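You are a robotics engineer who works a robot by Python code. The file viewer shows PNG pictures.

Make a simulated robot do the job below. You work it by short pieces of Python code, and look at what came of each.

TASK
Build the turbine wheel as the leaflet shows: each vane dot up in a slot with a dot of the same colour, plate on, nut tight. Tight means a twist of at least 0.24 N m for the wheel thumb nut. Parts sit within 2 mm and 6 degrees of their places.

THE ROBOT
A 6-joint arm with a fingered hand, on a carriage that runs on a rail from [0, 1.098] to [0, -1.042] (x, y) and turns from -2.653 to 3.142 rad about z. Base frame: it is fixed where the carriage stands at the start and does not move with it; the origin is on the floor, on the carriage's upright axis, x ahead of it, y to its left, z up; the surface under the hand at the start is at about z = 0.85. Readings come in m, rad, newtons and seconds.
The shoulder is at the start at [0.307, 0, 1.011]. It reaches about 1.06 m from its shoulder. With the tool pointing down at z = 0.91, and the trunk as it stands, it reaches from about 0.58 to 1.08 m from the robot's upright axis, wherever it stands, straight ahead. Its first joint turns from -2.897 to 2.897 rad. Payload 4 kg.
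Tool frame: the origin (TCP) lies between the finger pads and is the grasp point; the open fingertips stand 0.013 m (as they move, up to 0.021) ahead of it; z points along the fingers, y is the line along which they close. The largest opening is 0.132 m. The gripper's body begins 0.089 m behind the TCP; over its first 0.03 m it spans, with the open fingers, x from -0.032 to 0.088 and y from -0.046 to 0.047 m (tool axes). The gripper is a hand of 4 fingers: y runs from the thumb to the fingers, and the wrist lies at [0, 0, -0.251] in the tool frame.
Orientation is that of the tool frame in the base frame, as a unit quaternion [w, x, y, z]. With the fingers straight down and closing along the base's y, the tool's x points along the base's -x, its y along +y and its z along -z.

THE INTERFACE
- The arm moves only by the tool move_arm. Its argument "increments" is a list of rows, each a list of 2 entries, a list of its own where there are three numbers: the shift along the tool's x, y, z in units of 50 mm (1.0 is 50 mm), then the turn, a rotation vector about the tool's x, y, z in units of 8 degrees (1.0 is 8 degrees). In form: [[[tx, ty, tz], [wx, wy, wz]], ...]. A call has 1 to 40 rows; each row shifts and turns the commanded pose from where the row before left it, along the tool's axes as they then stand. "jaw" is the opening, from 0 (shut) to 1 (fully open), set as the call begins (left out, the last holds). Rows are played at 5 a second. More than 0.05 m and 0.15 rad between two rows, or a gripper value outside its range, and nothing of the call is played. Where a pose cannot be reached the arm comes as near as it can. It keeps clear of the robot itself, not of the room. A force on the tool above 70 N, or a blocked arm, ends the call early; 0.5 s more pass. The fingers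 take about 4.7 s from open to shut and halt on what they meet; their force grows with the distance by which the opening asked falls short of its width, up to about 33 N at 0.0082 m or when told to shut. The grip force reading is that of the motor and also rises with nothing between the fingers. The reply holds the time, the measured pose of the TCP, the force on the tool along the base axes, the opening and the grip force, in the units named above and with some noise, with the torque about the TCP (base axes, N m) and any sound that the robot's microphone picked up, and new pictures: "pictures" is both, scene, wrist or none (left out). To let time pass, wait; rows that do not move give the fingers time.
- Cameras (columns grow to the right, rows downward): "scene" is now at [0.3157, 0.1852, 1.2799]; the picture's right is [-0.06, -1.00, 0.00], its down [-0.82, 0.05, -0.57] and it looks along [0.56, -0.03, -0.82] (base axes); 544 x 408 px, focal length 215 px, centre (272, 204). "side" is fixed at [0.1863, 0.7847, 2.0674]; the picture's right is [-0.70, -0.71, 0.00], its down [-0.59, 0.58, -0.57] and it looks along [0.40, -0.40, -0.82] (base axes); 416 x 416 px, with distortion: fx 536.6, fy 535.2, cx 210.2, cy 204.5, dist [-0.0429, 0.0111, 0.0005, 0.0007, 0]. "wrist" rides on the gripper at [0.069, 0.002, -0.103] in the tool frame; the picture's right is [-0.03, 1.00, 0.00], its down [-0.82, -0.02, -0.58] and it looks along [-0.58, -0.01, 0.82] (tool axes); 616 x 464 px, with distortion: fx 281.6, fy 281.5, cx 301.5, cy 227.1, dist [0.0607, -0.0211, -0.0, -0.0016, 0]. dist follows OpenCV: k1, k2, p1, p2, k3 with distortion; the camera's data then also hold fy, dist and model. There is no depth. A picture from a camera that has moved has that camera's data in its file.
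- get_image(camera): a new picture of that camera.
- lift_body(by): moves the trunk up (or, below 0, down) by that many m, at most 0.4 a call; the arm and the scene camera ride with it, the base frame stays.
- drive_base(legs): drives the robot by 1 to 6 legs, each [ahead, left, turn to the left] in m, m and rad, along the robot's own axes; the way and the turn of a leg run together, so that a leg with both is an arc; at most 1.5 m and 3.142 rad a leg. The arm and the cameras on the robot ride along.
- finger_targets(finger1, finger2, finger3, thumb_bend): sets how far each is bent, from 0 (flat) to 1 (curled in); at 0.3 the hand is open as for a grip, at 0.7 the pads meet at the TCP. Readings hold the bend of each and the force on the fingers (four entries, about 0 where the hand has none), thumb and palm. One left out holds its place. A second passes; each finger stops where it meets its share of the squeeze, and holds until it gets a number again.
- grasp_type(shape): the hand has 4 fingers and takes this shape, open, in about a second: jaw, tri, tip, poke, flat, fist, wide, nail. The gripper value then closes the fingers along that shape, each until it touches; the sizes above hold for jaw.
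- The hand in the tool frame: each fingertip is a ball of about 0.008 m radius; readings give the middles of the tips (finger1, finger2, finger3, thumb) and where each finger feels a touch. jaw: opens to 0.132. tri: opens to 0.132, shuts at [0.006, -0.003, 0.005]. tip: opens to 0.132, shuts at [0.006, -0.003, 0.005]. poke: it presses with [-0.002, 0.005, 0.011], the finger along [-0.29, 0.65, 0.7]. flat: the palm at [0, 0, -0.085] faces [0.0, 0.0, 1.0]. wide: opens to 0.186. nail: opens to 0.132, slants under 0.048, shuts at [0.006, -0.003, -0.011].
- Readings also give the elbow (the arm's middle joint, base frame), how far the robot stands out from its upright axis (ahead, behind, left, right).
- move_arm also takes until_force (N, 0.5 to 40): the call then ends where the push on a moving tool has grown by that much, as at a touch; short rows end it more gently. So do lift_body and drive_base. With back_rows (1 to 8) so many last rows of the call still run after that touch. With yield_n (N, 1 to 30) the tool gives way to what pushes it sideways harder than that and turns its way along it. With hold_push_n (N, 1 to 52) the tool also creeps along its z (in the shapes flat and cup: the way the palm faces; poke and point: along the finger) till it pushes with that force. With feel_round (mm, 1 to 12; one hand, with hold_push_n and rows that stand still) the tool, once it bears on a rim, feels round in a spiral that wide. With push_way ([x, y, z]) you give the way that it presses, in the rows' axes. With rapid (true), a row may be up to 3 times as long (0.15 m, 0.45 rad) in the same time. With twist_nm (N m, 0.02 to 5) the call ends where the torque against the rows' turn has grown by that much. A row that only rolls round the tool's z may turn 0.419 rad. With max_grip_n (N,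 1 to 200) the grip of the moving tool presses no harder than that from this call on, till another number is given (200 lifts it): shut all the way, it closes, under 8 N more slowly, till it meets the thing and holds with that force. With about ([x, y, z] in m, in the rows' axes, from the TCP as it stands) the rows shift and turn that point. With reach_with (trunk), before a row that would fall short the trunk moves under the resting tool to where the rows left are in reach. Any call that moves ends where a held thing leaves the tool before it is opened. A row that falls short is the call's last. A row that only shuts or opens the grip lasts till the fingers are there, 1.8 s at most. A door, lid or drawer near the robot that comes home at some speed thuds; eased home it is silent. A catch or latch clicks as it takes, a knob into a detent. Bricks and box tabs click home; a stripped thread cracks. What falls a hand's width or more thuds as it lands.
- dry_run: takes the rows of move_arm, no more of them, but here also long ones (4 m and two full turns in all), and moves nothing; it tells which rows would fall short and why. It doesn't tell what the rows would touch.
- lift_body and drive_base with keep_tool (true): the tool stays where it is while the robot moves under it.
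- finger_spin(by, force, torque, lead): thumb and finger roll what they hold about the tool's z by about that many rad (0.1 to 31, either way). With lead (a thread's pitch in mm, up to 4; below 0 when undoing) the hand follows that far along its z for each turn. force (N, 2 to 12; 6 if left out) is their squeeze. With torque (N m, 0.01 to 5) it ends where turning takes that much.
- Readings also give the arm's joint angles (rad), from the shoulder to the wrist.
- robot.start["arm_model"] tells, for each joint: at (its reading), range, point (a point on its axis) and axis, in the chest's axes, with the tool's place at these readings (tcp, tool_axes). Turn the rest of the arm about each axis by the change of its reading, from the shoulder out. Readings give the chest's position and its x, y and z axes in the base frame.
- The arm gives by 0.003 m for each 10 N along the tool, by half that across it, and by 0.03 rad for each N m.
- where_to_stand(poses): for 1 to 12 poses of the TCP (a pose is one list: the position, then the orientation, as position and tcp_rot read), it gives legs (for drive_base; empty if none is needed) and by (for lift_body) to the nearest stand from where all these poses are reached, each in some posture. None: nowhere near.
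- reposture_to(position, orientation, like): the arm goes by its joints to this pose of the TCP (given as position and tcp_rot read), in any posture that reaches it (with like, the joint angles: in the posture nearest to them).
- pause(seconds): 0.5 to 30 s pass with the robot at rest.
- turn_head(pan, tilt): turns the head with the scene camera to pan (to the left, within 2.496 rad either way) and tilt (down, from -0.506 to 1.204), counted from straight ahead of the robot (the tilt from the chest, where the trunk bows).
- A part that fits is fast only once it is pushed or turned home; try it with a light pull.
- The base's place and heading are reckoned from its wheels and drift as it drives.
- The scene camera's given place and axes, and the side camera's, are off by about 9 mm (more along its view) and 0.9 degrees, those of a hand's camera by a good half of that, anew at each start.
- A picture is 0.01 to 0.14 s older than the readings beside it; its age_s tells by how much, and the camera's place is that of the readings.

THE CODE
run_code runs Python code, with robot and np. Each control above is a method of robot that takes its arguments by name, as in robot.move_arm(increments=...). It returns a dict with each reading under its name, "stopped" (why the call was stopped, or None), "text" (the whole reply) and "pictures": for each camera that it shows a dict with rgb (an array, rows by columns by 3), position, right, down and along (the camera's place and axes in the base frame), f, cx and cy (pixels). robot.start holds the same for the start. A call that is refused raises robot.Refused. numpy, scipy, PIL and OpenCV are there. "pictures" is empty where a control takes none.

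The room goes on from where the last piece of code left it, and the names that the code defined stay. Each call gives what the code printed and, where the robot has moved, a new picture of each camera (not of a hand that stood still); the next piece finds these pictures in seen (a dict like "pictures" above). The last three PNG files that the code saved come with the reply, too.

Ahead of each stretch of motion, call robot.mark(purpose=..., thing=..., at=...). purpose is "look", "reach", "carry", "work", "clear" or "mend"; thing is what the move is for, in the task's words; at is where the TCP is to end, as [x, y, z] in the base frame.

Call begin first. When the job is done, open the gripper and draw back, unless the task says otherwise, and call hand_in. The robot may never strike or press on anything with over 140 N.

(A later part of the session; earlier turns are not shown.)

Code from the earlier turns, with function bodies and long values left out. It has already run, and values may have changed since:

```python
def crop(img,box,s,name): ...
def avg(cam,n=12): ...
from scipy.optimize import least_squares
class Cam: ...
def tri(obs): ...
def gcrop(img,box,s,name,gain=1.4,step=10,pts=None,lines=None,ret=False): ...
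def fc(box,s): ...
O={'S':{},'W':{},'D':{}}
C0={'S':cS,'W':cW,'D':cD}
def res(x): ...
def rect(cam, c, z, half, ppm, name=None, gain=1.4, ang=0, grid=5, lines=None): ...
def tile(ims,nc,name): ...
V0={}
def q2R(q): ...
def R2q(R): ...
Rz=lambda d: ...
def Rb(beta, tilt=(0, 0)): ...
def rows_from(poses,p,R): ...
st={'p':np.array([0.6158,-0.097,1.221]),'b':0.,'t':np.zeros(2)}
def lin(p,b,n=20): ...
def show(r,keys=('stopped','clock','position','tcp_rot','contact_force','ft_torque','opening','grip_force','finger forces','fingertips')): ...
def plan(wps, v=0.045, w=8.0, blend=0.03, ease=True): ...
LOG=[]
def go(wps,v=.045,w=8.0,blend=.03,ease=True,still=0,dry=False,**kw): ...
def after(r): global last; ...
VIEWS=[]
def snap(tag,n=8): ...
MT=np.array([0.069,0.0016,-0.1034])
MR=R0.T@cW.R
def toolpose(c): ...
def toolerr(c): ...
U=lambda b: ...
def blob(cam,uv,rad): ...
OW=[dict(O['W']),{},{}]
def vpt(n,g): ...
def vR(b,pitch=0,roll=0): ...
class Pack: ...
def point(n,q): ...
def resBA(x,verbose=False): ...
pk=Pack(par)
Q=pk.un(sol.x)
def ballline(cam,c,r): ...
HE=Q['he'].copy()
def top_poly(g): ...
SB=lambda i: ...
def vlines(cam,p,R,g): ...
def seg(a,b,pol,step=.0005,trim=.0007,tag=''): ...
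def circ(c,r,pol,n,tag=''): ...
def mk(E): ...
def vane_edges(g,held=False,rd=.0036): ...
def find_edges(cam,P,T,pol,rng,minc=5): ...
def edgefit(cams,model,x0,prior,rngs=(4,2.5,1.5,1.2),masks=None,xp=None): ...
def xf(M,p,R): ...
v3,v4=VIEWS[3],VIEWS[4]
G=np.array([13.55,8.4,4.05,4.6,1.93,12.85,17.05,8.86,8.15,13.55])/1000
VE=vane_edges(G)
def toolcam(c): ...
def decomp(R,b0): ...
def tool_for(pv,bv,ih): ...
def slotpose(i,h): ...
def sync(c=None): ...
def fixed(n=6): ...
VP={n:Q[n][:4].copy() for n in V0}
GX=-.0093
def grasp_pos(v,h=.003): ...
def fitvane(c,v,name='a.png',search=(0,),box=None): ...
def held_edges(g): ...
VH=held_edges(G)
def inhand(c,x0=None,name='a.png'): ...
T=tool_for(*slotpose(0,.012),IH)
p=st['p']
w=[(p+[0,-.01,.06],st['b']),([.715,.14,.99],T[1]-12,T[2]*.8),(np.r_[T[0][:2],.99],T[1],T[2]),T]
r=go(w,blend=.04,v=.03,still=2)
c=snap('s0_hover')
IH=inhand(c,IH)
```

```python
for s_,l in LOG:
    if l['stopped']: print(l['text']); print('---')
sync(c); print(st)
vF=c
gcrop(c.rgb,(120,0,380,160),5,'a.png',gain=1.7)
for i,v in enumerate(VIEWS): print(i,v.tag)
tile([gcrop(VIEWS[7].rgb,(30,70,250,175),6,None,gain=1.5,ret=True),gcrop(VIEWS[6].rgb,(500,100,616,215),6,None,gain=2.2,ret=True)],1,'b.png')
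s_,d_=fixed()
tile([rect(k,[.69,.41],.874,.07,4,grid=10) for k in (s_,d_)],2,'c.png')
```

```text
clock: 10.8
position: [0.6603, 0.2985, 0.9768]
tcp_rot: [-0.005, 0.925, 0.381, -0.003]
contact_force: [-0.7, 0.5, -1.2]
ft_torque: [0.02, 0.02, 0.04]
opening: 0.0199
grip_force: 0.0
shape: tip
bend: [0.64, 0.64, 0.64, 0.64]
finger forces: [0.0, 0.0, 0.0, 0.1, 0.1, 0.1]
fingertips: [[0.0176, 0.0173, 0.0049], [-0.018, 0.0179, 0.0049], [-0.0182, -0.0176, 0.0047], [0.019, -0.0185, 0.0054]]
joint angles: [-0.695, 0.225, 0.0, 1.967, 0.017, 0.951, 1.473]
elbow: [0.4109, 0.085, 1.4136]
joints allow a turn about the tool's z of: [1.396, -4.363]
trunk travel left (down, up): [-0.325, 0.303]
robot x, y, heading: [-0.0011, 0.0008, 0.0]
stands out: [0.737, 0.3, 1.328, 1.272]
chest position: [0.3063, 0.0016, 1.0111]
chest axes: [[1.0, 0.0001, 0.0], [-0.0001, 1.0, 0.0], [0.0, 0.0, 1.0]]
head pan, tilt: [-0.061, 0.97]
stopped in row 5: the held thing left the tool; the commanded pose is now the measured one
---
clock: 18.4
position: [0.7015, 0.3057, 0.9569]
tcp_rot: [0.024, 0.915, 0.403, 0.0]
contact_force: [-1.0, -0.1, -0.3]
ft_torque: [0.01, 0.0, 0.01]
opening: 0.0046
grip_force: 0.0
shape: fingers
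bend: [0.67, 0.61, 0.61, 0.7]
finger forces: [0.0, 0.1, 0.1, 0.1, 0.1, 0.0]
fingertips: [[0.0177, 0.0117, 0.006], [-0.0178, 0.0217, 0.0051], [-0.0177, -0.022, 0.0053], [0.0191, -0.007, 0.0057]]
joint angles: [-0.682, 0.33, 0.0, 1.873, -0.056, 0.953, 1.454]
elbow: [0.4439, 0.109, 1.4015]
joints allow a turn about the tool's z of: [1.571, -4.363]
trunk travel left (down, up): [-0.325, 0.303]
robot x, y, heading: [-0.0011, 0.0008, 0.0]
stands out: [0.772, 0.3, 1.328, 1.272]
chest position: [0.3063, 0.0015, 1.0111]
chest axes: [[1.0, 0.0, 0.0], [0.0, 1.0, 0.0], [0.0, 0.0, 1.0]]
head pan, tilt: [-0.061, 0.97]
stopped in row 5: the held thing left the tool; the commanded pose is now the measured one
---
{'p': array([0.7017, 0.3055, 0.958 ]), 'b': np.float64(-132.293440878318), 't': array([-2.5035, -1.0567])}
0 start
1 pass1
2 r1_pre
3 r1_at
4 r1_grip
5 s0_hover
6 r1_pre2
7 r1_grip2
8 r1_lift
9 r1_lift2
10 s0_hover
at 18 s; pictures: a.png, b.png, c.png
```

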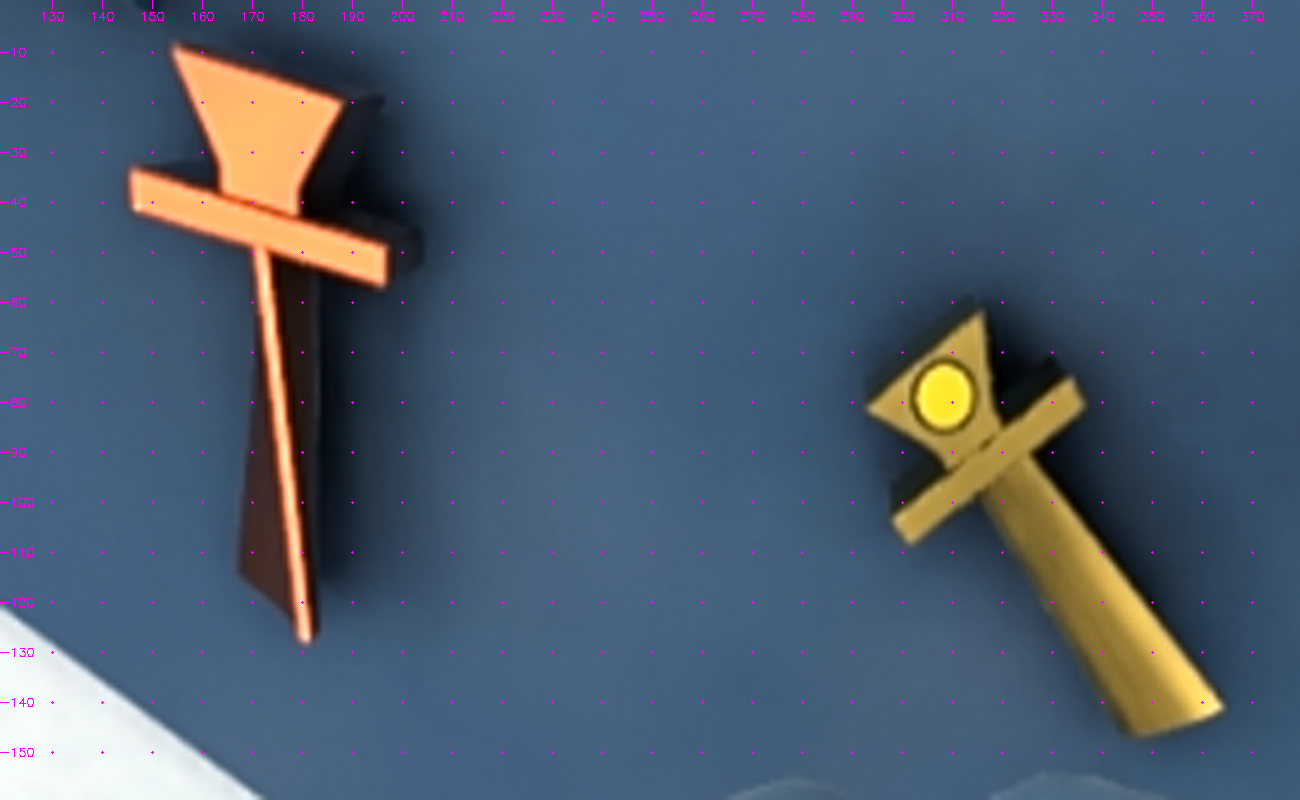

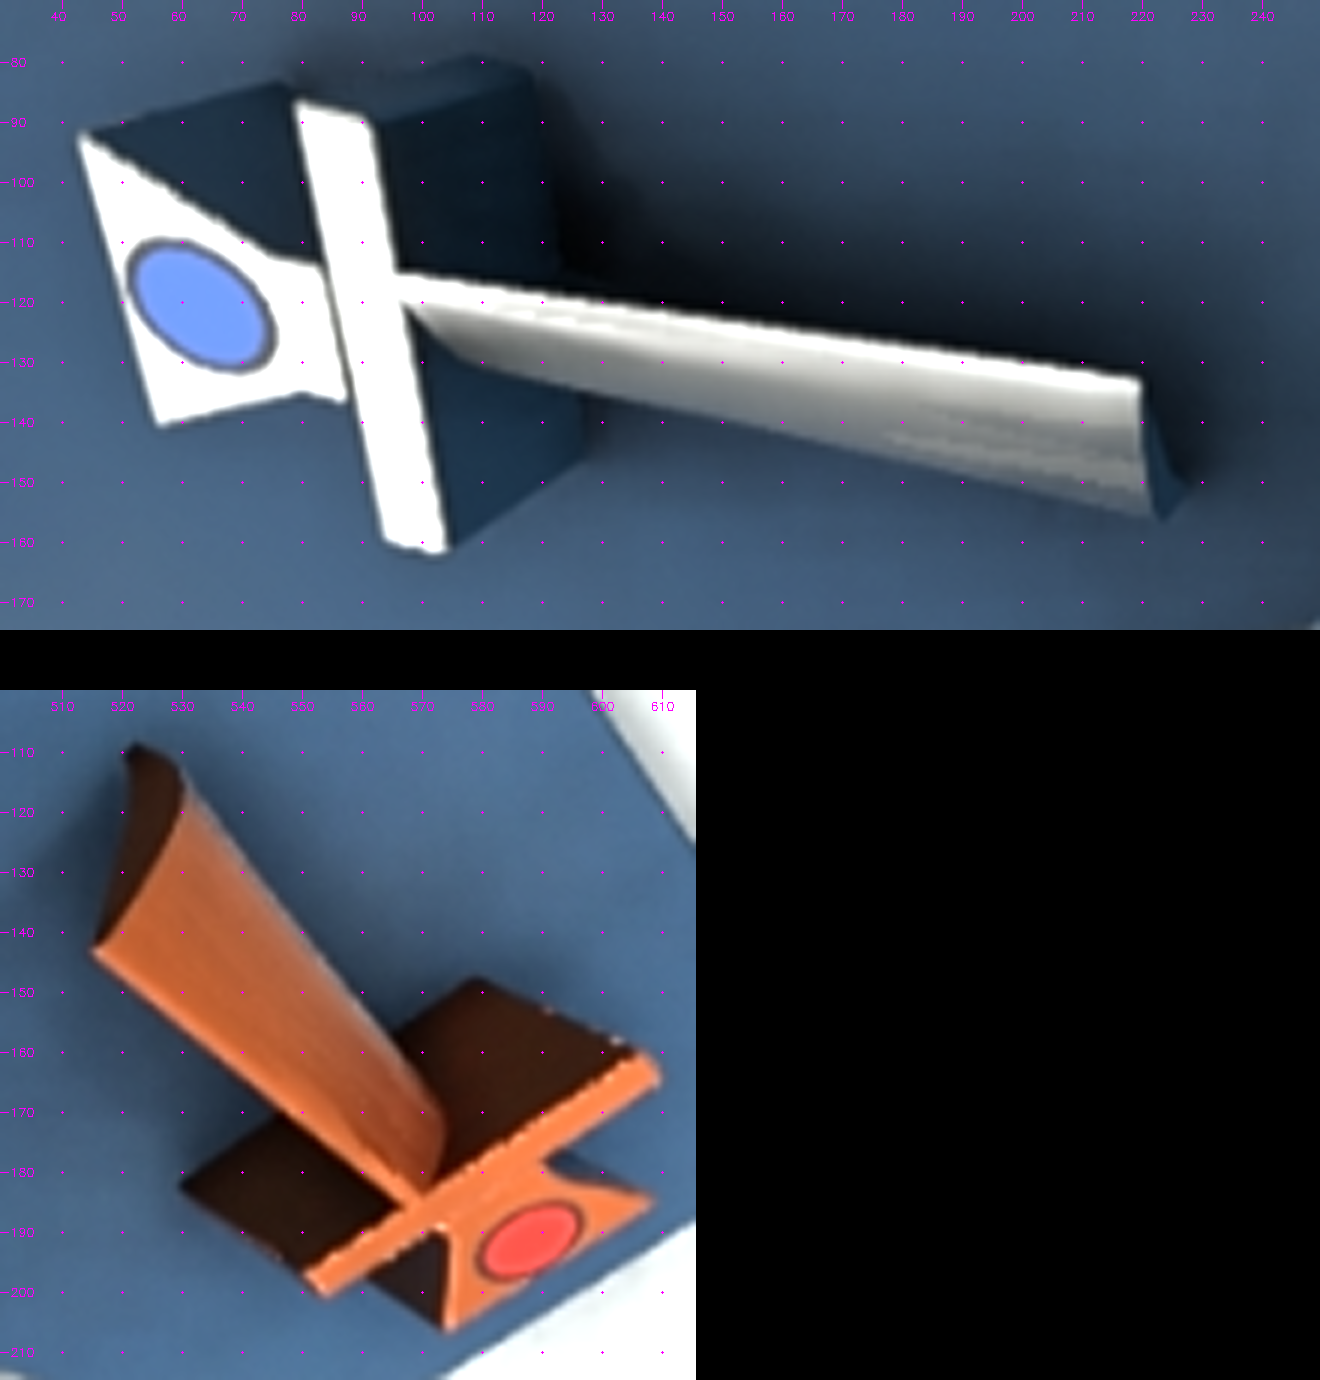

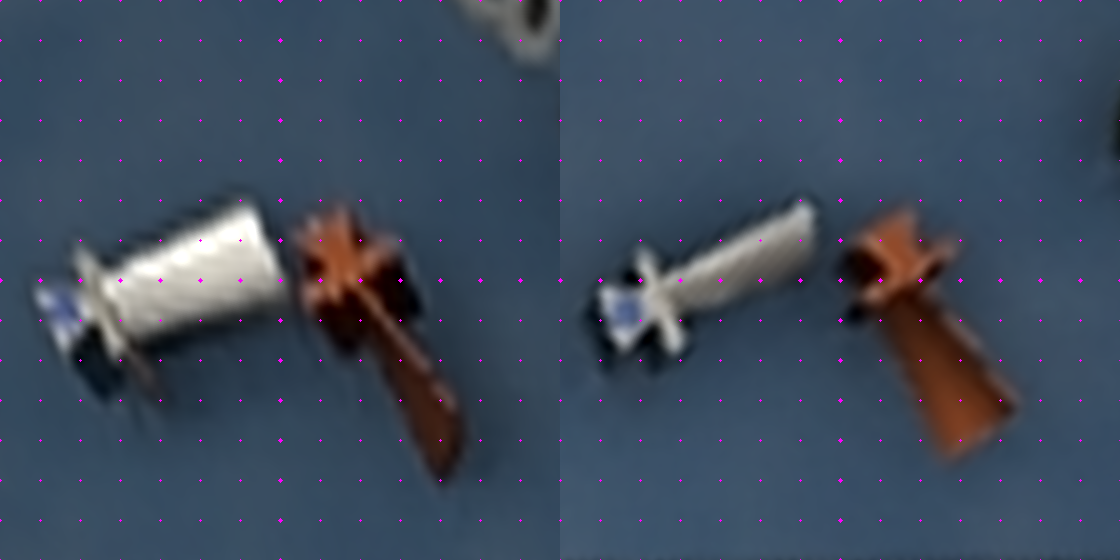

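```python
sel=lambda M,m:{k:v[m] for k,v in M.items()}
VF=sel(VE,VE['tag']!='dot')
cam=vF.adj(HE); ff=fc((120,0),5)
a,b=cam.onz([ff(130,188),ff(388,267)],.8741); print(a,b,np.linalg.norm(a-b))
x0=np.r_[(a+b)/2,np.degrees(np.arctan2(*(b-a)[[1,0]]))-90]
x,inf=edgefit([cam],lambda x:xf(VF,x[:3],vR(x[3])),x0,[.004,.004,.001,8]); print(x,inf['n'],inf['inl'],inf['by']); VP['r1']=x
for i in (6,7,8):
    xx=fitvane(VIEWS[i],np.r_[.6852,.4563,.8741,-68.5],name=None,search=(0,-.0015,.0015))
VP['b3']=xx
rect(cam,x[:3]+.015*U(x[3]),x[2],.035,14,'a.png',ang=np.radians(x[3]),gain=1.7)
v=Q['r1']+[.0012,-.0003,0,0,0]; rect(v3.adj(HE),v[:3]+.015*U(v[3]),v[2],.035,14,'b.png',ang=np.radians(v[3]),gain=1.7)
g=grasp_pos(x,.007)
print(Rb(105,(0,78)))
def at_ball(P,b,t,ball): return (np.array(P)-Rb(b,t)@np.array(ball),b,np.array(t,float))
REAR=[-.018,0,.005]; FRONT=[.018,0,.005]
for b in (90,105,120):
    w=[(g+[0,0,.04],x[3]+180,(0,0)),(g,x[3]+180),(g+[0,0,.03],x[3]+180),at_ball([.775,.445,.895],b,(0,78),REAR),at_ball([.775,.445,.865],b,(0,78),REAR)]
    print(go(w,dry=True,w=12,ease=False))
```

```text
[0.6861 0.4028 0.8741] [0.6997 0.3807 0.8741] 0.02594234310807347
[   0.6922    0.3923    0.8719 -148.0934] 128 102 {'pin': (-0.06, 24), 'vert': (-0.22, 10), 'pout': (0.11, 20), 'flank': (0.11, 28), 'pbot': (0.01, 8), 'bot': (0.09, 4), 'back': (-0.02, 24), 'pend': (0.06, 10)}
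vane [  0.6852   0.4563   0.8728 -68.5401] change [ 0.  -0.  -1.3] -0.0 164 100 0.28
vane [  0.6851   0.4567   0.8718 -68.3386] change [-0.1  0.4 -2.3] 0.2 173 100 0.3
vane [  0.6843   0.4562   0.8716 -68.4792] change [-0.9 -0.1 -2.5] 0.0 156 88 0.32
[[ 0.0538 -0.9659  0.2532]
 [-0.2008 -0.2588 -0.9448]
 [ 0.9781  0.     -0.2079]]
('would fall short: row 20, 21, 22, 23 (row 20: joint 5 at its end (1 is at the shoulder); short by 0.013 m and 0.192 rad; no clear posture reaches the last pose from here; it does with the tool turned by [0.0, -0.105, 0.506] rad about the base axes; with reach_with the robot looks for a place from which the rows are in reach)\nfingertips at the last pose, as now bent (base frame): [[0.763, 0.437, 0.9], [0.753, 0.445, 0.865], [0.797, 0.445, 0.865], [0.782, 0.437, 0.901]]', 23)
('would fall short: row 21, 22, 23, 24 (row 21: joint 5 at its end (1 is at the shoulder); short by 0.011 m and 0.175 rad; no clear posture reaches the last pose from here; it does with the tool turned by [0.017, -0.052, 0.262] rad about the base axes; with reach_with the robot looks for a place from which the rows are in reach)\nfingertips at the last pose, as now bent (base frame): [[0.765, 0.434, 0.9], [0.753, 0.44, 0.865], [0.796, 0.451, 0.865], [0.784, 0.439, 0.901]]', 24)
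('every row is in reach\nfingertips at the last pose, as now bent (base frame): [[0.769, 0.432, 0.9], [0.756, 0.435, 0.865], [0.794, 0.457, 0.865], [0.785, 0.442, 0.901]]', 25)
at 18 s; pictures: scene, wrist, side, a.png, b.png
```

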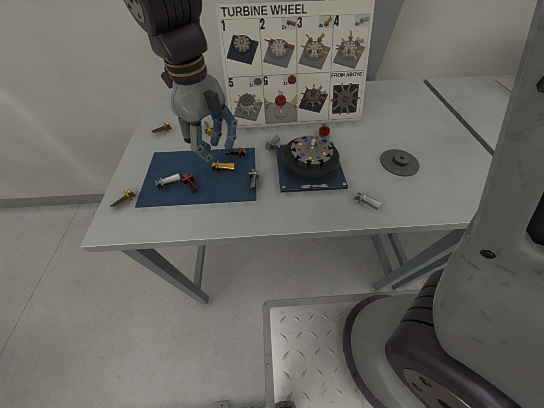

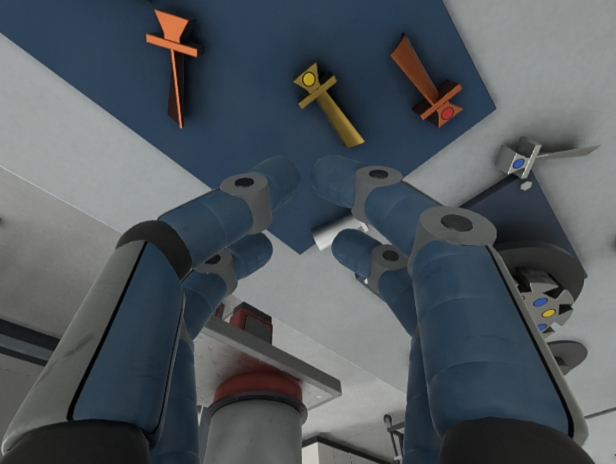

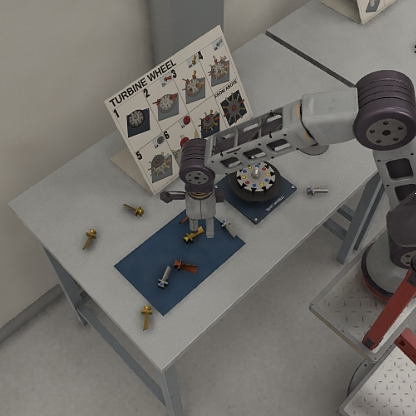

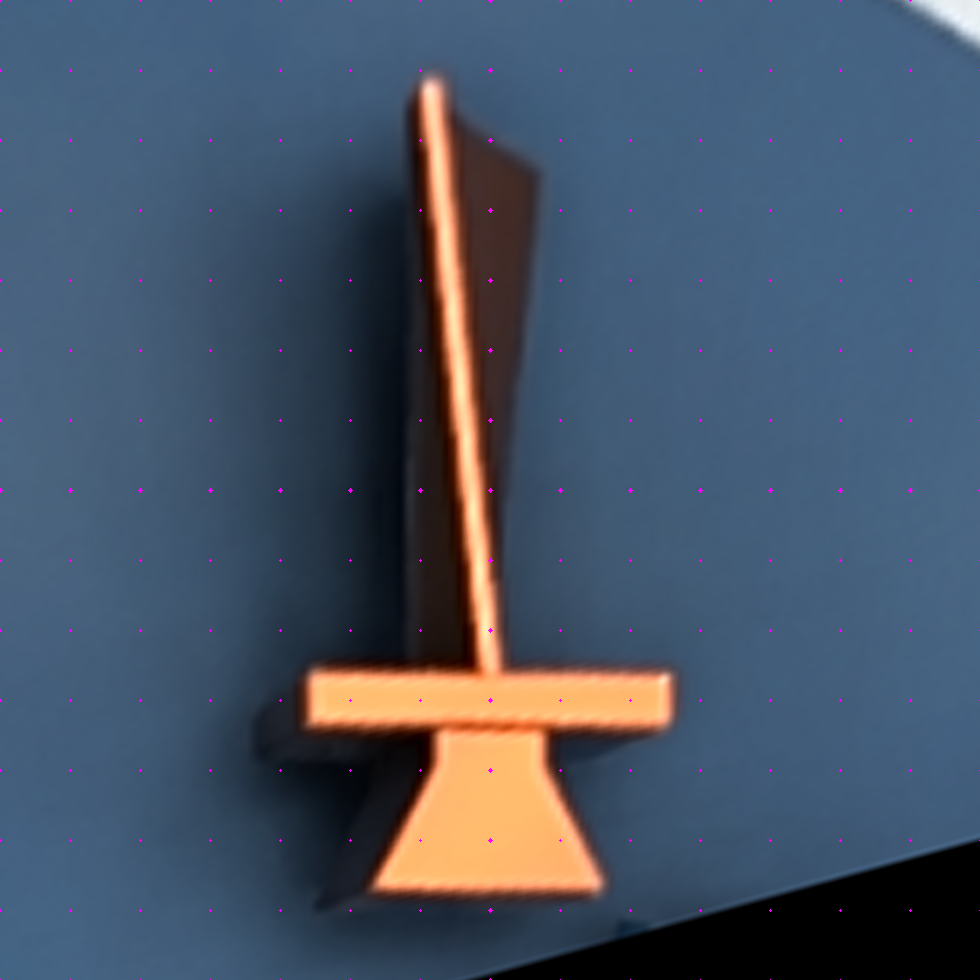

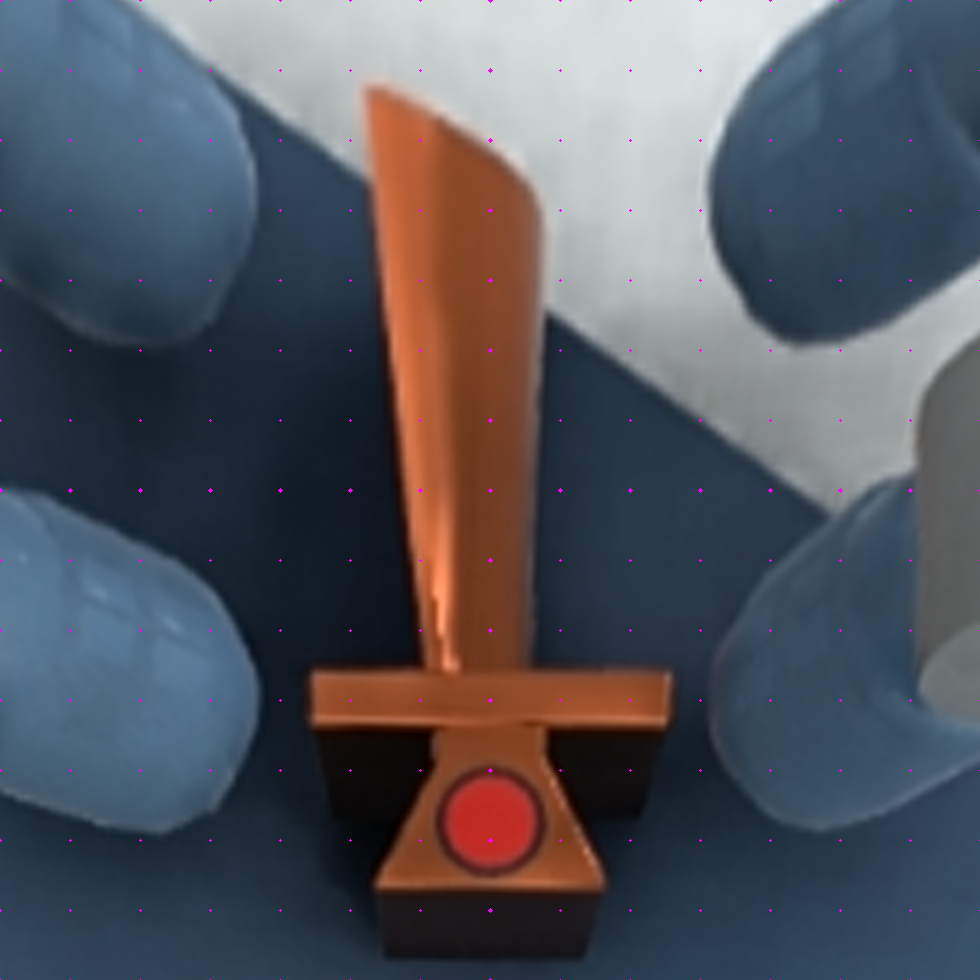

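```python
GX=-.0085
VP['r1']=np.r_[.6929,.3918,.8741,-148.1]
v=VP['r1']; g=grasp_pos(v,.007)
robot.mark(purpose='mend',thing='red vane',at=[float(a) for a in g])
r=go([(g+[0,0,.05],v[3]+170,(0,0)),(g+[0,0,.025],v[3]+180,(0,0))],v=.035,jaw=.023/.132,max_grip_n=16,still=1); print(r['shape'],r['fingertips'])
c=snap('r1_pre3'); print(toolerr(c))
cam=c.adj(HE)
gcrop(c.rgb,(200,110,420,290),6,'a.png',gain=1.7,lines=vlines(cam,v[:3],vR(v[3]),G)[:1])
```

```text
t 23.6 stop None pos [0.6851 0.3861 0.8971] err mm [ 0.3 -0.7  0. ] deg [0.08 0.14 0.04] F [-0.4, -0.1, 0.2] T [-0.01, 0.04, 0.0] open 0.0213 grip 0.0
tip [[0.0179, 0.0191, 0.0049], [-0.0176, 0.0192, 0.0042], [-0.0183, -0.019, 0.005], [0.0187, -0.0194, 0.0065]]
(array([-0.45,  0.13,  0.81]), array([0.13, 0.17, 0.07]))
at 24 s; pictures: scene, wrist, side, a.png
```

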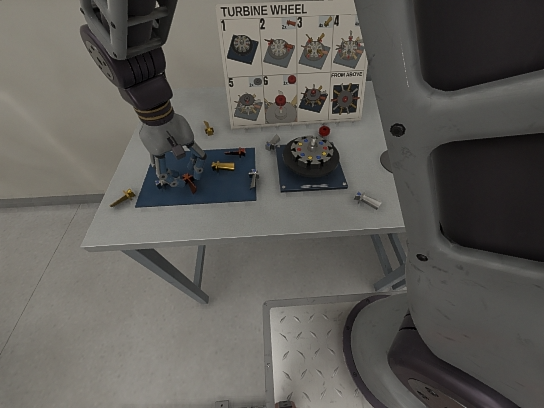

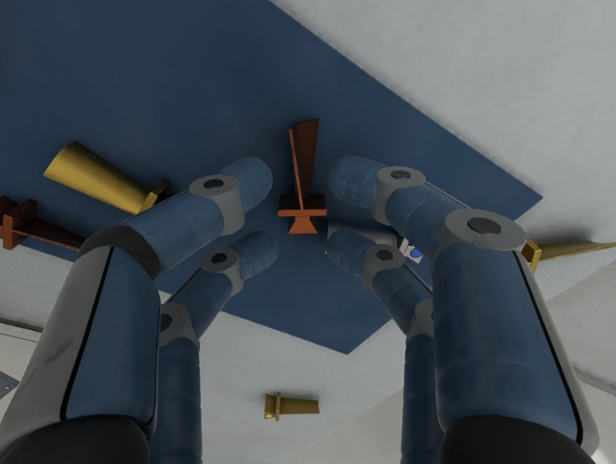

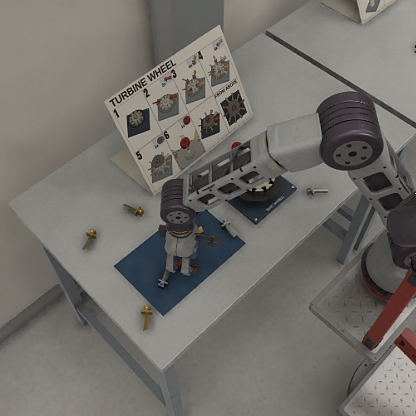

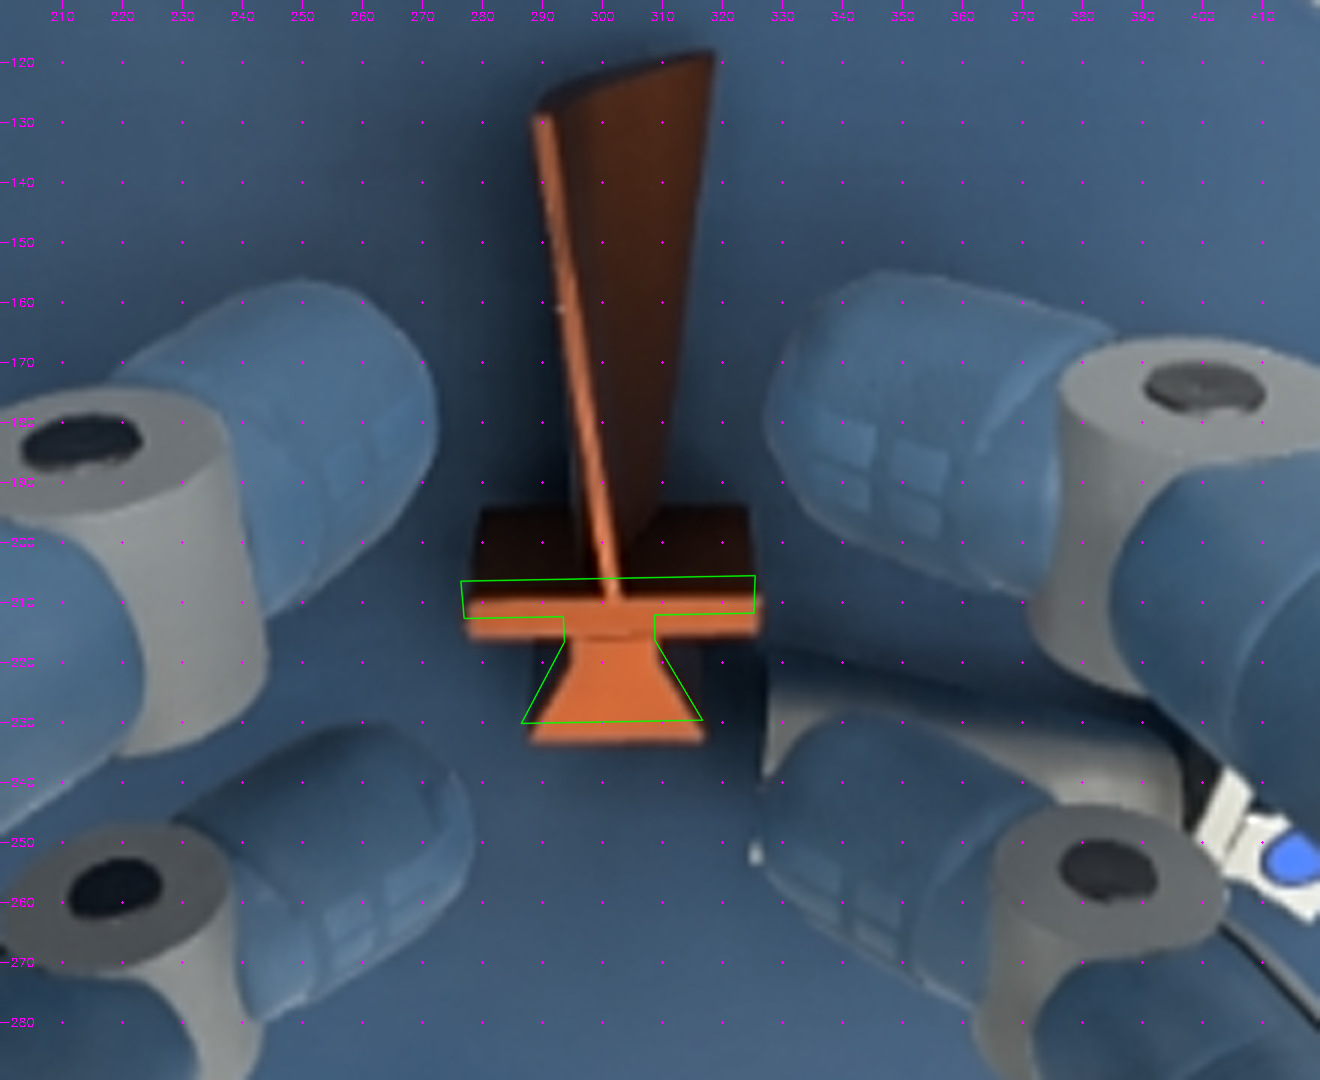

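```python
DCOL='rbybyrbyby'
def colour_ok(cam,uv,k):
    u,v=int(round(uv[0])),int(round(uv[1]))
    if not(6<u<610 and 6<v<458): return False
    R_,G_,B_=cam.rgb[v-1:v+2,u-1:u+2].mean((0,1))
    return {'r':R_>2.3*G_ and abs(G_-B_)<.3*G_+4 and R_>50,'b':B_>2.2*R_ and B_>1.6*G_ and B_>70,'y':R_>2.4*B_ and G_>.78*R_ and R_>70}[k]
def ringfit(cam,P,rad,k):
    best=None; uv=cam.proj(P)[0]
    if not(10<uv[0]<606 and 10<uv[1]<454) or ((P-cam.pos)@cam.R)[2]<.05: return None
    M=mk(circ([0,0,0],rad,9,36,'dot'))
    for dx,dy in [(0,0),(1,0),(-1,0),(0,1),(0,-1)]:
        x,inf=edgefit([cam],lambda x:xf(M,np.r_[x,P[2]],np.eye(3)),P[:2]+np.array([dx,dy])*.0012,[.003,.003],rngs=(3,2,1.2))
        if best is None or inf['inl']>best[1]['inl']: best=(x,inf)
    uv=cam.proj(np.r_[best[0],P[2]])[0]
    if best[1]['inl']>=24 and colour_ok(cam,uv,k): return uv
import warnings; warnings.filterwarnings('ignore')
STATIC=['r0','y0','y1','y2','y3','b0','b1','b2','b3']
def addviews():
    for i in range(len(OW),len(VIEWS)):
        cam=VIEWS[i].adj(HE); o={}
        for n in STATIC+['d%d'%j for j in range(10)]:
            try: uv=ringfit(cam,point(n,Q),.0036 if n[0]!='d' else .005,n[0] if n[0]!='d' else DCOL[int(n[1])])
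            except Exception as e: uv=None
            if uv is not None: o[n]=uv
        OW.append(o); print(i,VIEWS[i].tag,list(o))
def runBA():
    global pk,Q,HE
    par=dict(Q)
    for i in range(len(OW)): par.setdefault('v%d'%i,np.zeros(6))
    pk=Pack(par); sol=least_squares(resBA,pk.x,x_scale='jac',loss='soft_l1',f_scale=2,max_nfev=12); Q=pk.un(sol.x); resBA(sol.x,True)
    sd=pk.un(np.sqrt(np.diag(np.linalg.inv(sol.jac.T@sol.jac))))
    for k in Q:
        if k[0] in 'hv': print(k,Q[k],'+-',sd[k] if k[0]=='h' else '')
    HE=Q['he'].copy()
addviews(); runBA()
```

```text
3 r1_at ['y0', 'b2']
4 r1_grip ['y0', 'b2']
5 s0_hover ['r0', 'b1', 'd4', 'd5', 'd9']
6 r1_pre2 ['r0', 'b3']
7 r1_grip2 ['b3']
8 r1_lift ['b3']
9 r1_lift2 ['b3']
10 s0_hover ['r0', 'y0', 'b1', 'd2', 'd3']
11 r1_pre3 ['b3']
S 0.16629125722376087
D 0.15235663630871846
0 0.10292267581361526 []
1 0.12380320310169933 []
2 0.29718024932196496 [('y0:N-', array([-1., -0.]))]
3 0.07858793258975245 []
4 0.10465145571375259 []
5 0.1863000015417698 []
6 0.1485785593354008 []
7 0.32546606395177946 []
8 0.008941249522493422 []
9 0.016106441313738173 []
10 0.2377252734178338 []
11 0.11029514265958085 []
he [ 0.0007 -0.0001  0.0006 -0.0043 -0.0023 -0.003 ] +- [0.0004 0.0016 0.0022 0.0014 0.0016 0.0018]
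hub [0.7294 0.0775 0.9164 0.2191 0.033 ] +- [0.0004 0.0003 0.0027 0.1273 0.0001]
v0 [-0.0001 -0.0002  0.0001  0.0002 -0.0001 -0.    ] +- 
v1 [ 0.0001  0.0002 -0.0002 -0.0003  0.      0.    ] +- 
v2 [ 0.     -0.      0.0001  0.0001  0.0002  0.0002] +- 
v3 [-0.0007  0.0005  0.0008 -0.0006 -0.0009  0.0004] +- 
v4 [-0.0007  0.0005  0.0009 -0.0006 -0.001   0.0004] +- 
v5 [-0.0007 -0.0001  0.0002  0.0002 -0.0013 -0.0002] +- 
v6 [-0.0001  0.0001  0.0009 -0.0003 -0.0008  0.0005] +- 
v7 [ 0.      0.0006  0.0001 -0.0005  0.0001 -0.0004] +- 
v8 [-0.0001  0.     -0.0001  0.0001 -0.0002 -0.    ] +- 
v9 [-0.0001 -0.     -0.0001  0.0001 -0.0002 -0.    ] +- 
v10 [-0.0009 -0.     -0.     -0.0002 -0.0013  0.0005] +- 
v11 [ 0.0002 -0.0011 -0.      0.0008  0.0002 -0.0003] +-
at 24 s; pictures: none, as the robot has not moved
```

```python
def resBA(x,verbose=False):
    q=pk.un(x); r=[]
    r+=list(q['he'][:3]/.0033)+list(q['he'][3:]/.0055)
    for c in 'SD':
        cam=C0[c].adj(q[c]); r+=list(q[c][:3]/.006)+list(q[c][3:]/.01)
        ns=list(O[c]); e=cam.proj(np.array([point(n,q) for n in ns]))-np.array([O[c][n] for n in ns])
        r+=list((e/np.array([.15 if n[0]=='d' else .35 for n in ns])[:,None]).ravel())
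    for i,ow in enumerate(OW):
        d=q['v%d'%i]; cam=VIEWS[i].adj(q['he']).adj(d); r+=list(d[:3]/.0009)+list(d[3:]/.0008)
        if not ow: continue
        ns=list(ow); e=cam.proj(np.array([point(n,q) for n in ns]))-np.array([ow[n] for n in ns])
        r+=list((e/np.array([.15 if ':' not in n and n[0] in 'dryb' else .35 for n in ns])[:,None]).ravel())
    for grp in 'sm':
        z=np.array([q[grp+str(i)][2] for i in range(4)]); r+=list((z-z.mean())/.0001)
    for grp in (['r0','r1','y0','b3'],['y1','y2','y3','b0','b1']):
        z=np.array([q[n][2] for n in grp]); r+=list((z-z.mean())/.0002)
    for n in V0: r+=[(q[n][3]-V0[n][1])/4,q[n][4]/.5]
    return np.array(r)
runBA()
for i,v in enumerate(VIEWS):
    p,R=toolpose(v); tp=p+v.R@Q['v%d'%i][:3]
    print(i,v.tag,'true-cam',((tp-p)*1e3).round(1),'true-cmd',((tp-v.st['p'])*1e3).round(1),'true-read',((tp-v.read['position'])*1e3).round(1))
```

```text
he [ 0.0006 -0.0001  0.0006 -0.0043 -0.0023 -0.0022] +- [0.0005 0.0017 0.0022 0.0013 0.0018 0.0023]
hub [0.7295 0.0775 0.9163 0.1919 0.033 ] +- [0.0005 0.0005 0.0028 0.1606 0.0001]
v0 [-0.0003 -0.0003  0.      0.      0.0001  0.0003] +- 
v1 [ 0.0003  0.0001 -0.0001 -0.0003  0.     -0.0006] +- 
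v2 [ 0.0001 -0.      0.0001  0.0003  0.0004  0.    ] +- 
v3 [-0.0007  0.0006  0.0007 -0.0002 -0.0001  0.0002] +- 
v4 [-0.0008  0.0006  0.0008 -0.0001 -0.0003  0.0003] +- 
v5 [-0.0008 -0.0004  0.0002  0.0002 -0.0008 -0.0001] +- 
v6 [-0.0001  0.0002  0.0009 -0.0001 -0.0003  0.0005] +- 
v7 [ 0.      0.0009  0.0002 -0.      0.     -0.    ] +- 
v8 [-0.0001  0.0001 -0.     -0.     -0.     -0.    ] +- 
v9 [-0.0001  0.     -0.0001 -0.     -0.     -0.    ] +- 
v10 [-0.0012 -0.0002 -0.0001 -0.0001 -0.0003 -0.0001] +- 
v11 [ 0.0003 -0.0015 -0.0001  0.0002  0.0001 -0.0001] +- 
0 start true-cam [-0.3 -0.3 -0.2] true-cmd [-0.3 -0.3 -0.3] true-read [-0.5 -0.5 -0.2]
1 pass1 true-cam [0.3 0.1 0.1] true-cmd [-0.6  0.3 -0.9] true-read [-0.4  1.4  0.8]
2 r1_pre true-cam [ 0.  -0.1 -0.1] true-cmd [-0.2  1.1  0.4] true-read [-1.4  0.2  0.3]
3 r1_at true-cam [-1.2  0.1 -0.2] true-cmd [-0.2 -0.3  0.1] true-read [-1.1 -0.   1. ]
4 r1_grip true-cam [-1.3  0.1 -0.3] true-cmd [-0.3 -0.5  0.4] true-read [-1.1 -0.1  0.9]
5 s0_hover true-cam [-0.4  0.7 -0.4] true-cmd [-0.8  0.6  0.2] true-read [-1.3  0.4  0.9]
6 r1_pre2 true-cam [-0.6 -0.3 -0.6] true-cmd [-0.6 -0.2 -0.8] true-read [-0.  -0.9 -0.1]
7 r1_grip2 true-cam [-0.7 -0.5  0.4] true-cmd [-0.7  0.5  0.1] true-read [-0.8  1.4  0.3]
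8 r1_lift true-cam [-0.1  0.1  0.1] true-cmd [-1.1  0.6 -0.3] true-read [-1.2  0.5 -1.1]
9 r1_lift2 true-cam [-0.   0.1  0.1] true-cmd [-1.1  0.7 -0.6] true-read [-1.3  0.5 -1.1]
10 s0_hover true-cam [-0.7  1.  -0.1] true-cmd [-0.5  0.8  1. ] true-read [-0.4  0.6  2. ]
11 r1_pre3 true-cam [-1.3 -0.4 -0.8] true-cmd [-1.7 -0.2 -0. ] true-read [-2.   0.4 -0. ]
at 24 s; pictures: none, as the robot has not moved
```

```python
def usecmd(c):
    R=Rb(c.st['b'],c.st['t']); c.rep=(c.pos.copy(),c.R.copy()); c.pos=c.st['p']+R@MT; c.R=R@MR; return c
def snap(tag,n=8):
    p=avg('wrist',n); c=Cam(p); c.tag=tag; c.st=dict(st); c.read=last; e=toolerr(c)
    if abs(e[0]).max()>2.2 or abs(e[1]).max()>.5: print('pose differs',e)
    usecmd(c); VIEWS.append(c); return c
c=usecmd(VIEWS[-1].copy())
VT=sel(VE,np.isin(VE['tag'],['back','flank','pin','pout','pend']))
x,inf=edgefit([c.adj(HE)],lambda x:xf(VT,x[:3],vR(x[3])),VP['r1'],[.004,.004,.0003,8],rngs=(7,5,3,2,1.2)); print(x,inf['n'],inf['inl'],inf['by']); VP['r1']=x
v=x; g=grasp_pos(v,.0065)
r=go([(g,v[3]+180)],v=.02)
r=after(robot.finger_targets(finger2=.69,finger3=.69)); print(r['text'])
c=snap('r1_grip3')
gcrop(c.rgb,(220,140,400,290),7,'a.png',gain=1.9)
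```

```text
[   0.6947    0.3928    0.8739 -148.3779] 106 99 {'pin': (0.01, 24), 'pout': (0.01, 20), 'flank': (-0.07, 28), 'back': (0.0, 24), 'pend': (0.07, 10)}
t 24.5 stop None pos [0.6862 0.389  0.8718] err mm [-0.5  1.1 -0.6] deg [-0.03  0.11  0.28] F [0.2, 0.5, -0.1] T [0.03, 0.01, -0.01] open 0.0213 grip 0.1
t 25.8 stop None pos [0.6862 0.389  0.8723] err mm [-0.5  1.1 -0.1] deg [-0.03  0.11  0.28] F [0.5, -1.4, 0.5] T [-0.02, -0.01, 0.0] open 0.0234 grip 4.6
clock: 25.8
position: [0.6862, 0.389, 0.8723]
tcp_rot: [-0.001, -0.275, 0.962, 0.0]
contact_force: [0.5, -1.4, 0.5]
mean force: [0.0, 0.01, 0.25]
ft_torque: [-0.02, -0.01, 0.0]
opening: 0.0234
grip_force: 4.6
shape: fingers
bend: [0.63, 0.67, 0.66, 0.64]
finger forces: [0.1, 4.9, 4.8, 0.0, 0.1, 0.0]
fingertips: [[0.0179, 0.0191, 0.0049], [-0.0178, 0.0124, 0.0063], [-0.0181, -0.0131, 0.0069], [0.0187, -0.0194, 0.0065]]
touch: [-, [-0.0199, 0.0085, 0.0056], [-0.0201, -0.0092, 0.0071], -]
joint angles: [-0.798, 0.522, 0.0, 1.824, 0.003, 0.798, -1.333]
elbow: [0.4811, 0.1751, 1.356]
trunk travel left (down, up): [-0.325, 0.303]
robot x, y, heading: [-0.0011, 0.0008, 0.0]
stands out: [0.75, 0.3, 1.328, 1.272]
chest position: [0.3062, 0.0015, 1.0111]
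chest axes: [[1.0, 0.0, 0.0], [0.0, 1.0, 0.0], [0.0, 0.0, 1.0]]
head pan, tilt: [-0.061, 0.97]
at 26 s; pictures: scene, wrist, side, a.png
```

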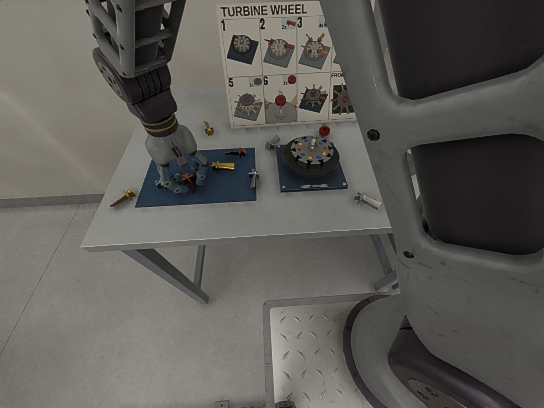

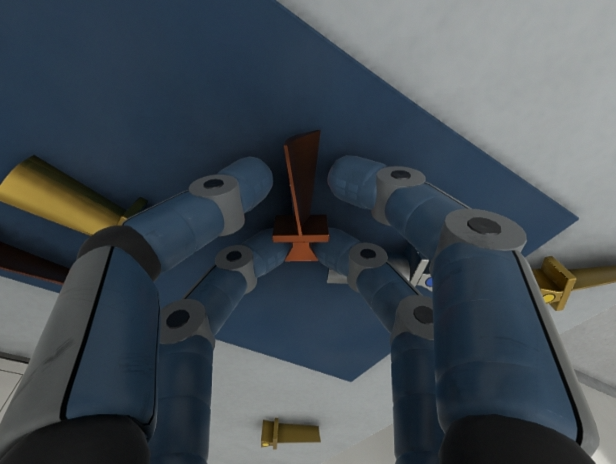

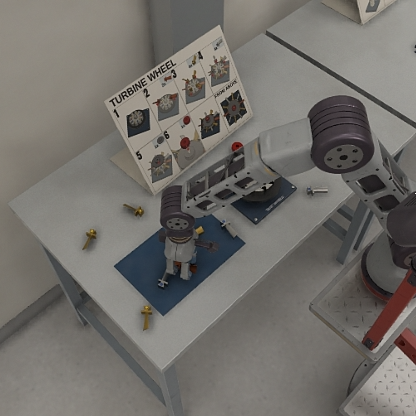

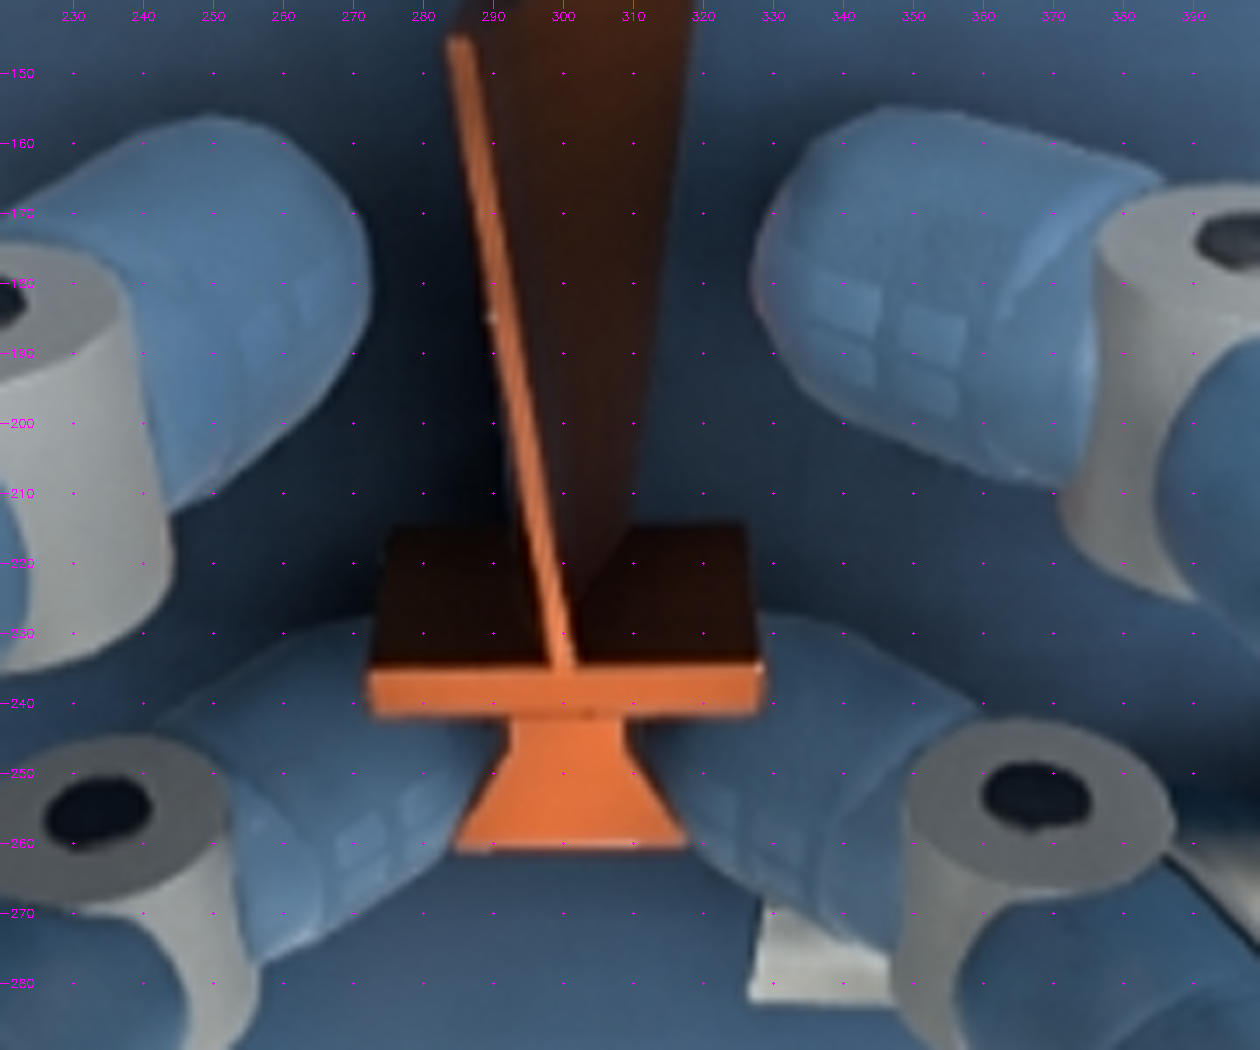

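```python
def rev_edges(g):
    a,wb,wn,xn,t,wp,H,xd,wbb,ab=g; E=[]; wb=.0082
    E+=seg([-a,wb,0],[-a,-wb,0],1,24,.001,'back')
    E+=seg([t,wp,-.0174],[t,-wp,-.0174],0,30,tag='obot')
    for s in (1,-1):
        E+=seg([-xn,s*wn,0],[-a,s*wb,0],s,14,.001,'flank')
        E+=seg([-t,s*wp,0],[-t,s*(wn+.0005),0],s,12,tag='pin')
        E+=seg([t,s*.002,0],[t,s*wp,0],s,14,tag='pout')
        E+=seg([t,s*wp,0],[-t,s*wp,0],s,5,.001,tag='pend')
        E+=seg([t,s*wp,-.002],[t,s*wp,-.016],0,8,tag='vert')
        E+=seg([.044,.0043+s*.0008,0],[.003,.0001+s*.0008,0],s,20,tag='ridge')
    E+=seg([.0442,.0035,0],[.0442,.0051,0],1,4,.0006,'tip')
    return mk(E)
VR_=rev_edges(G)
def inhand_rev(c,x0=(.009,0,.0015,180,0,0),name='a.png'):
    k=toolcam(c); best=None
    for dp in (0,4,8,14):
        xs=np.array(x0,float); xs[4]+=dp; xs[2]-=dp*.0002
        x,inf=edgefit([k],lambda x:xf(VR_,x[:3],vR(*x[3:])),xs,[.003,.003,.003,8,8,8],rngs=(5,3.5,2.5,1.5,1.2))
        if best is None or inf['inl']>best[1]['inl']: best=(x,inf)
    x,inf=best
    print('in hand mm',(x[:3]*1000).round(2),'yaw,pitch,roll',x[3:].round(2),'n',inf['n'],inf['inl'])
    if name: gcrop(c.rgb,(220,120,400,290),6,name,gain=1.9,lines=vlines(k,x[:3],vR(*x[3:]),G)[:1])
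    return x
IR=inhand_rev(c,name=None)
r=go([(st['p']+[0,0,.010],st['b'])],v=.004,still=2); print(r['finger forces'],r['fingertips'],r.get('touch'),r.get('mean force'))
c=snap('r1_lift3'); IR=inhand_rev(c,IR)
```

```text
in hand mm [10.62 -0.78  0.38] yaw,pitch,roll [180.42   1.23  -0.94] n 181 169
t 27.3 stop None pos [0.6865 0.3876 0.8832] err mm [-0.2 -0.3  0.8] deg [-0.03  0.11  0.28] F [0.0, -0.7, -0.2] T [-0.02, 0.01, -0.04] open 0.0234 grip 5.5
[0.0, 5.4, 5.5, 0.0, 0.1, 0.1] [[0.0179, 0.0191, 0.0049], [-0.0178, 0.0124, 0.0063], [-0.0183, -0.0135, 0.0056], [0.0187, -0.0194, 0.0065]] [None, [-0.0199, 0.0078, 0.0057], [-0.02, -0.0085, 0.0063], None] [-0.15, -0.13, -1.1]
in hand mm [10.81 -0.69 -0.89] yaw,pitch,roll [180.68   5.52  -0.97] n 185 161
at 27 s; pictures: scene, wrist, side, a.png
```

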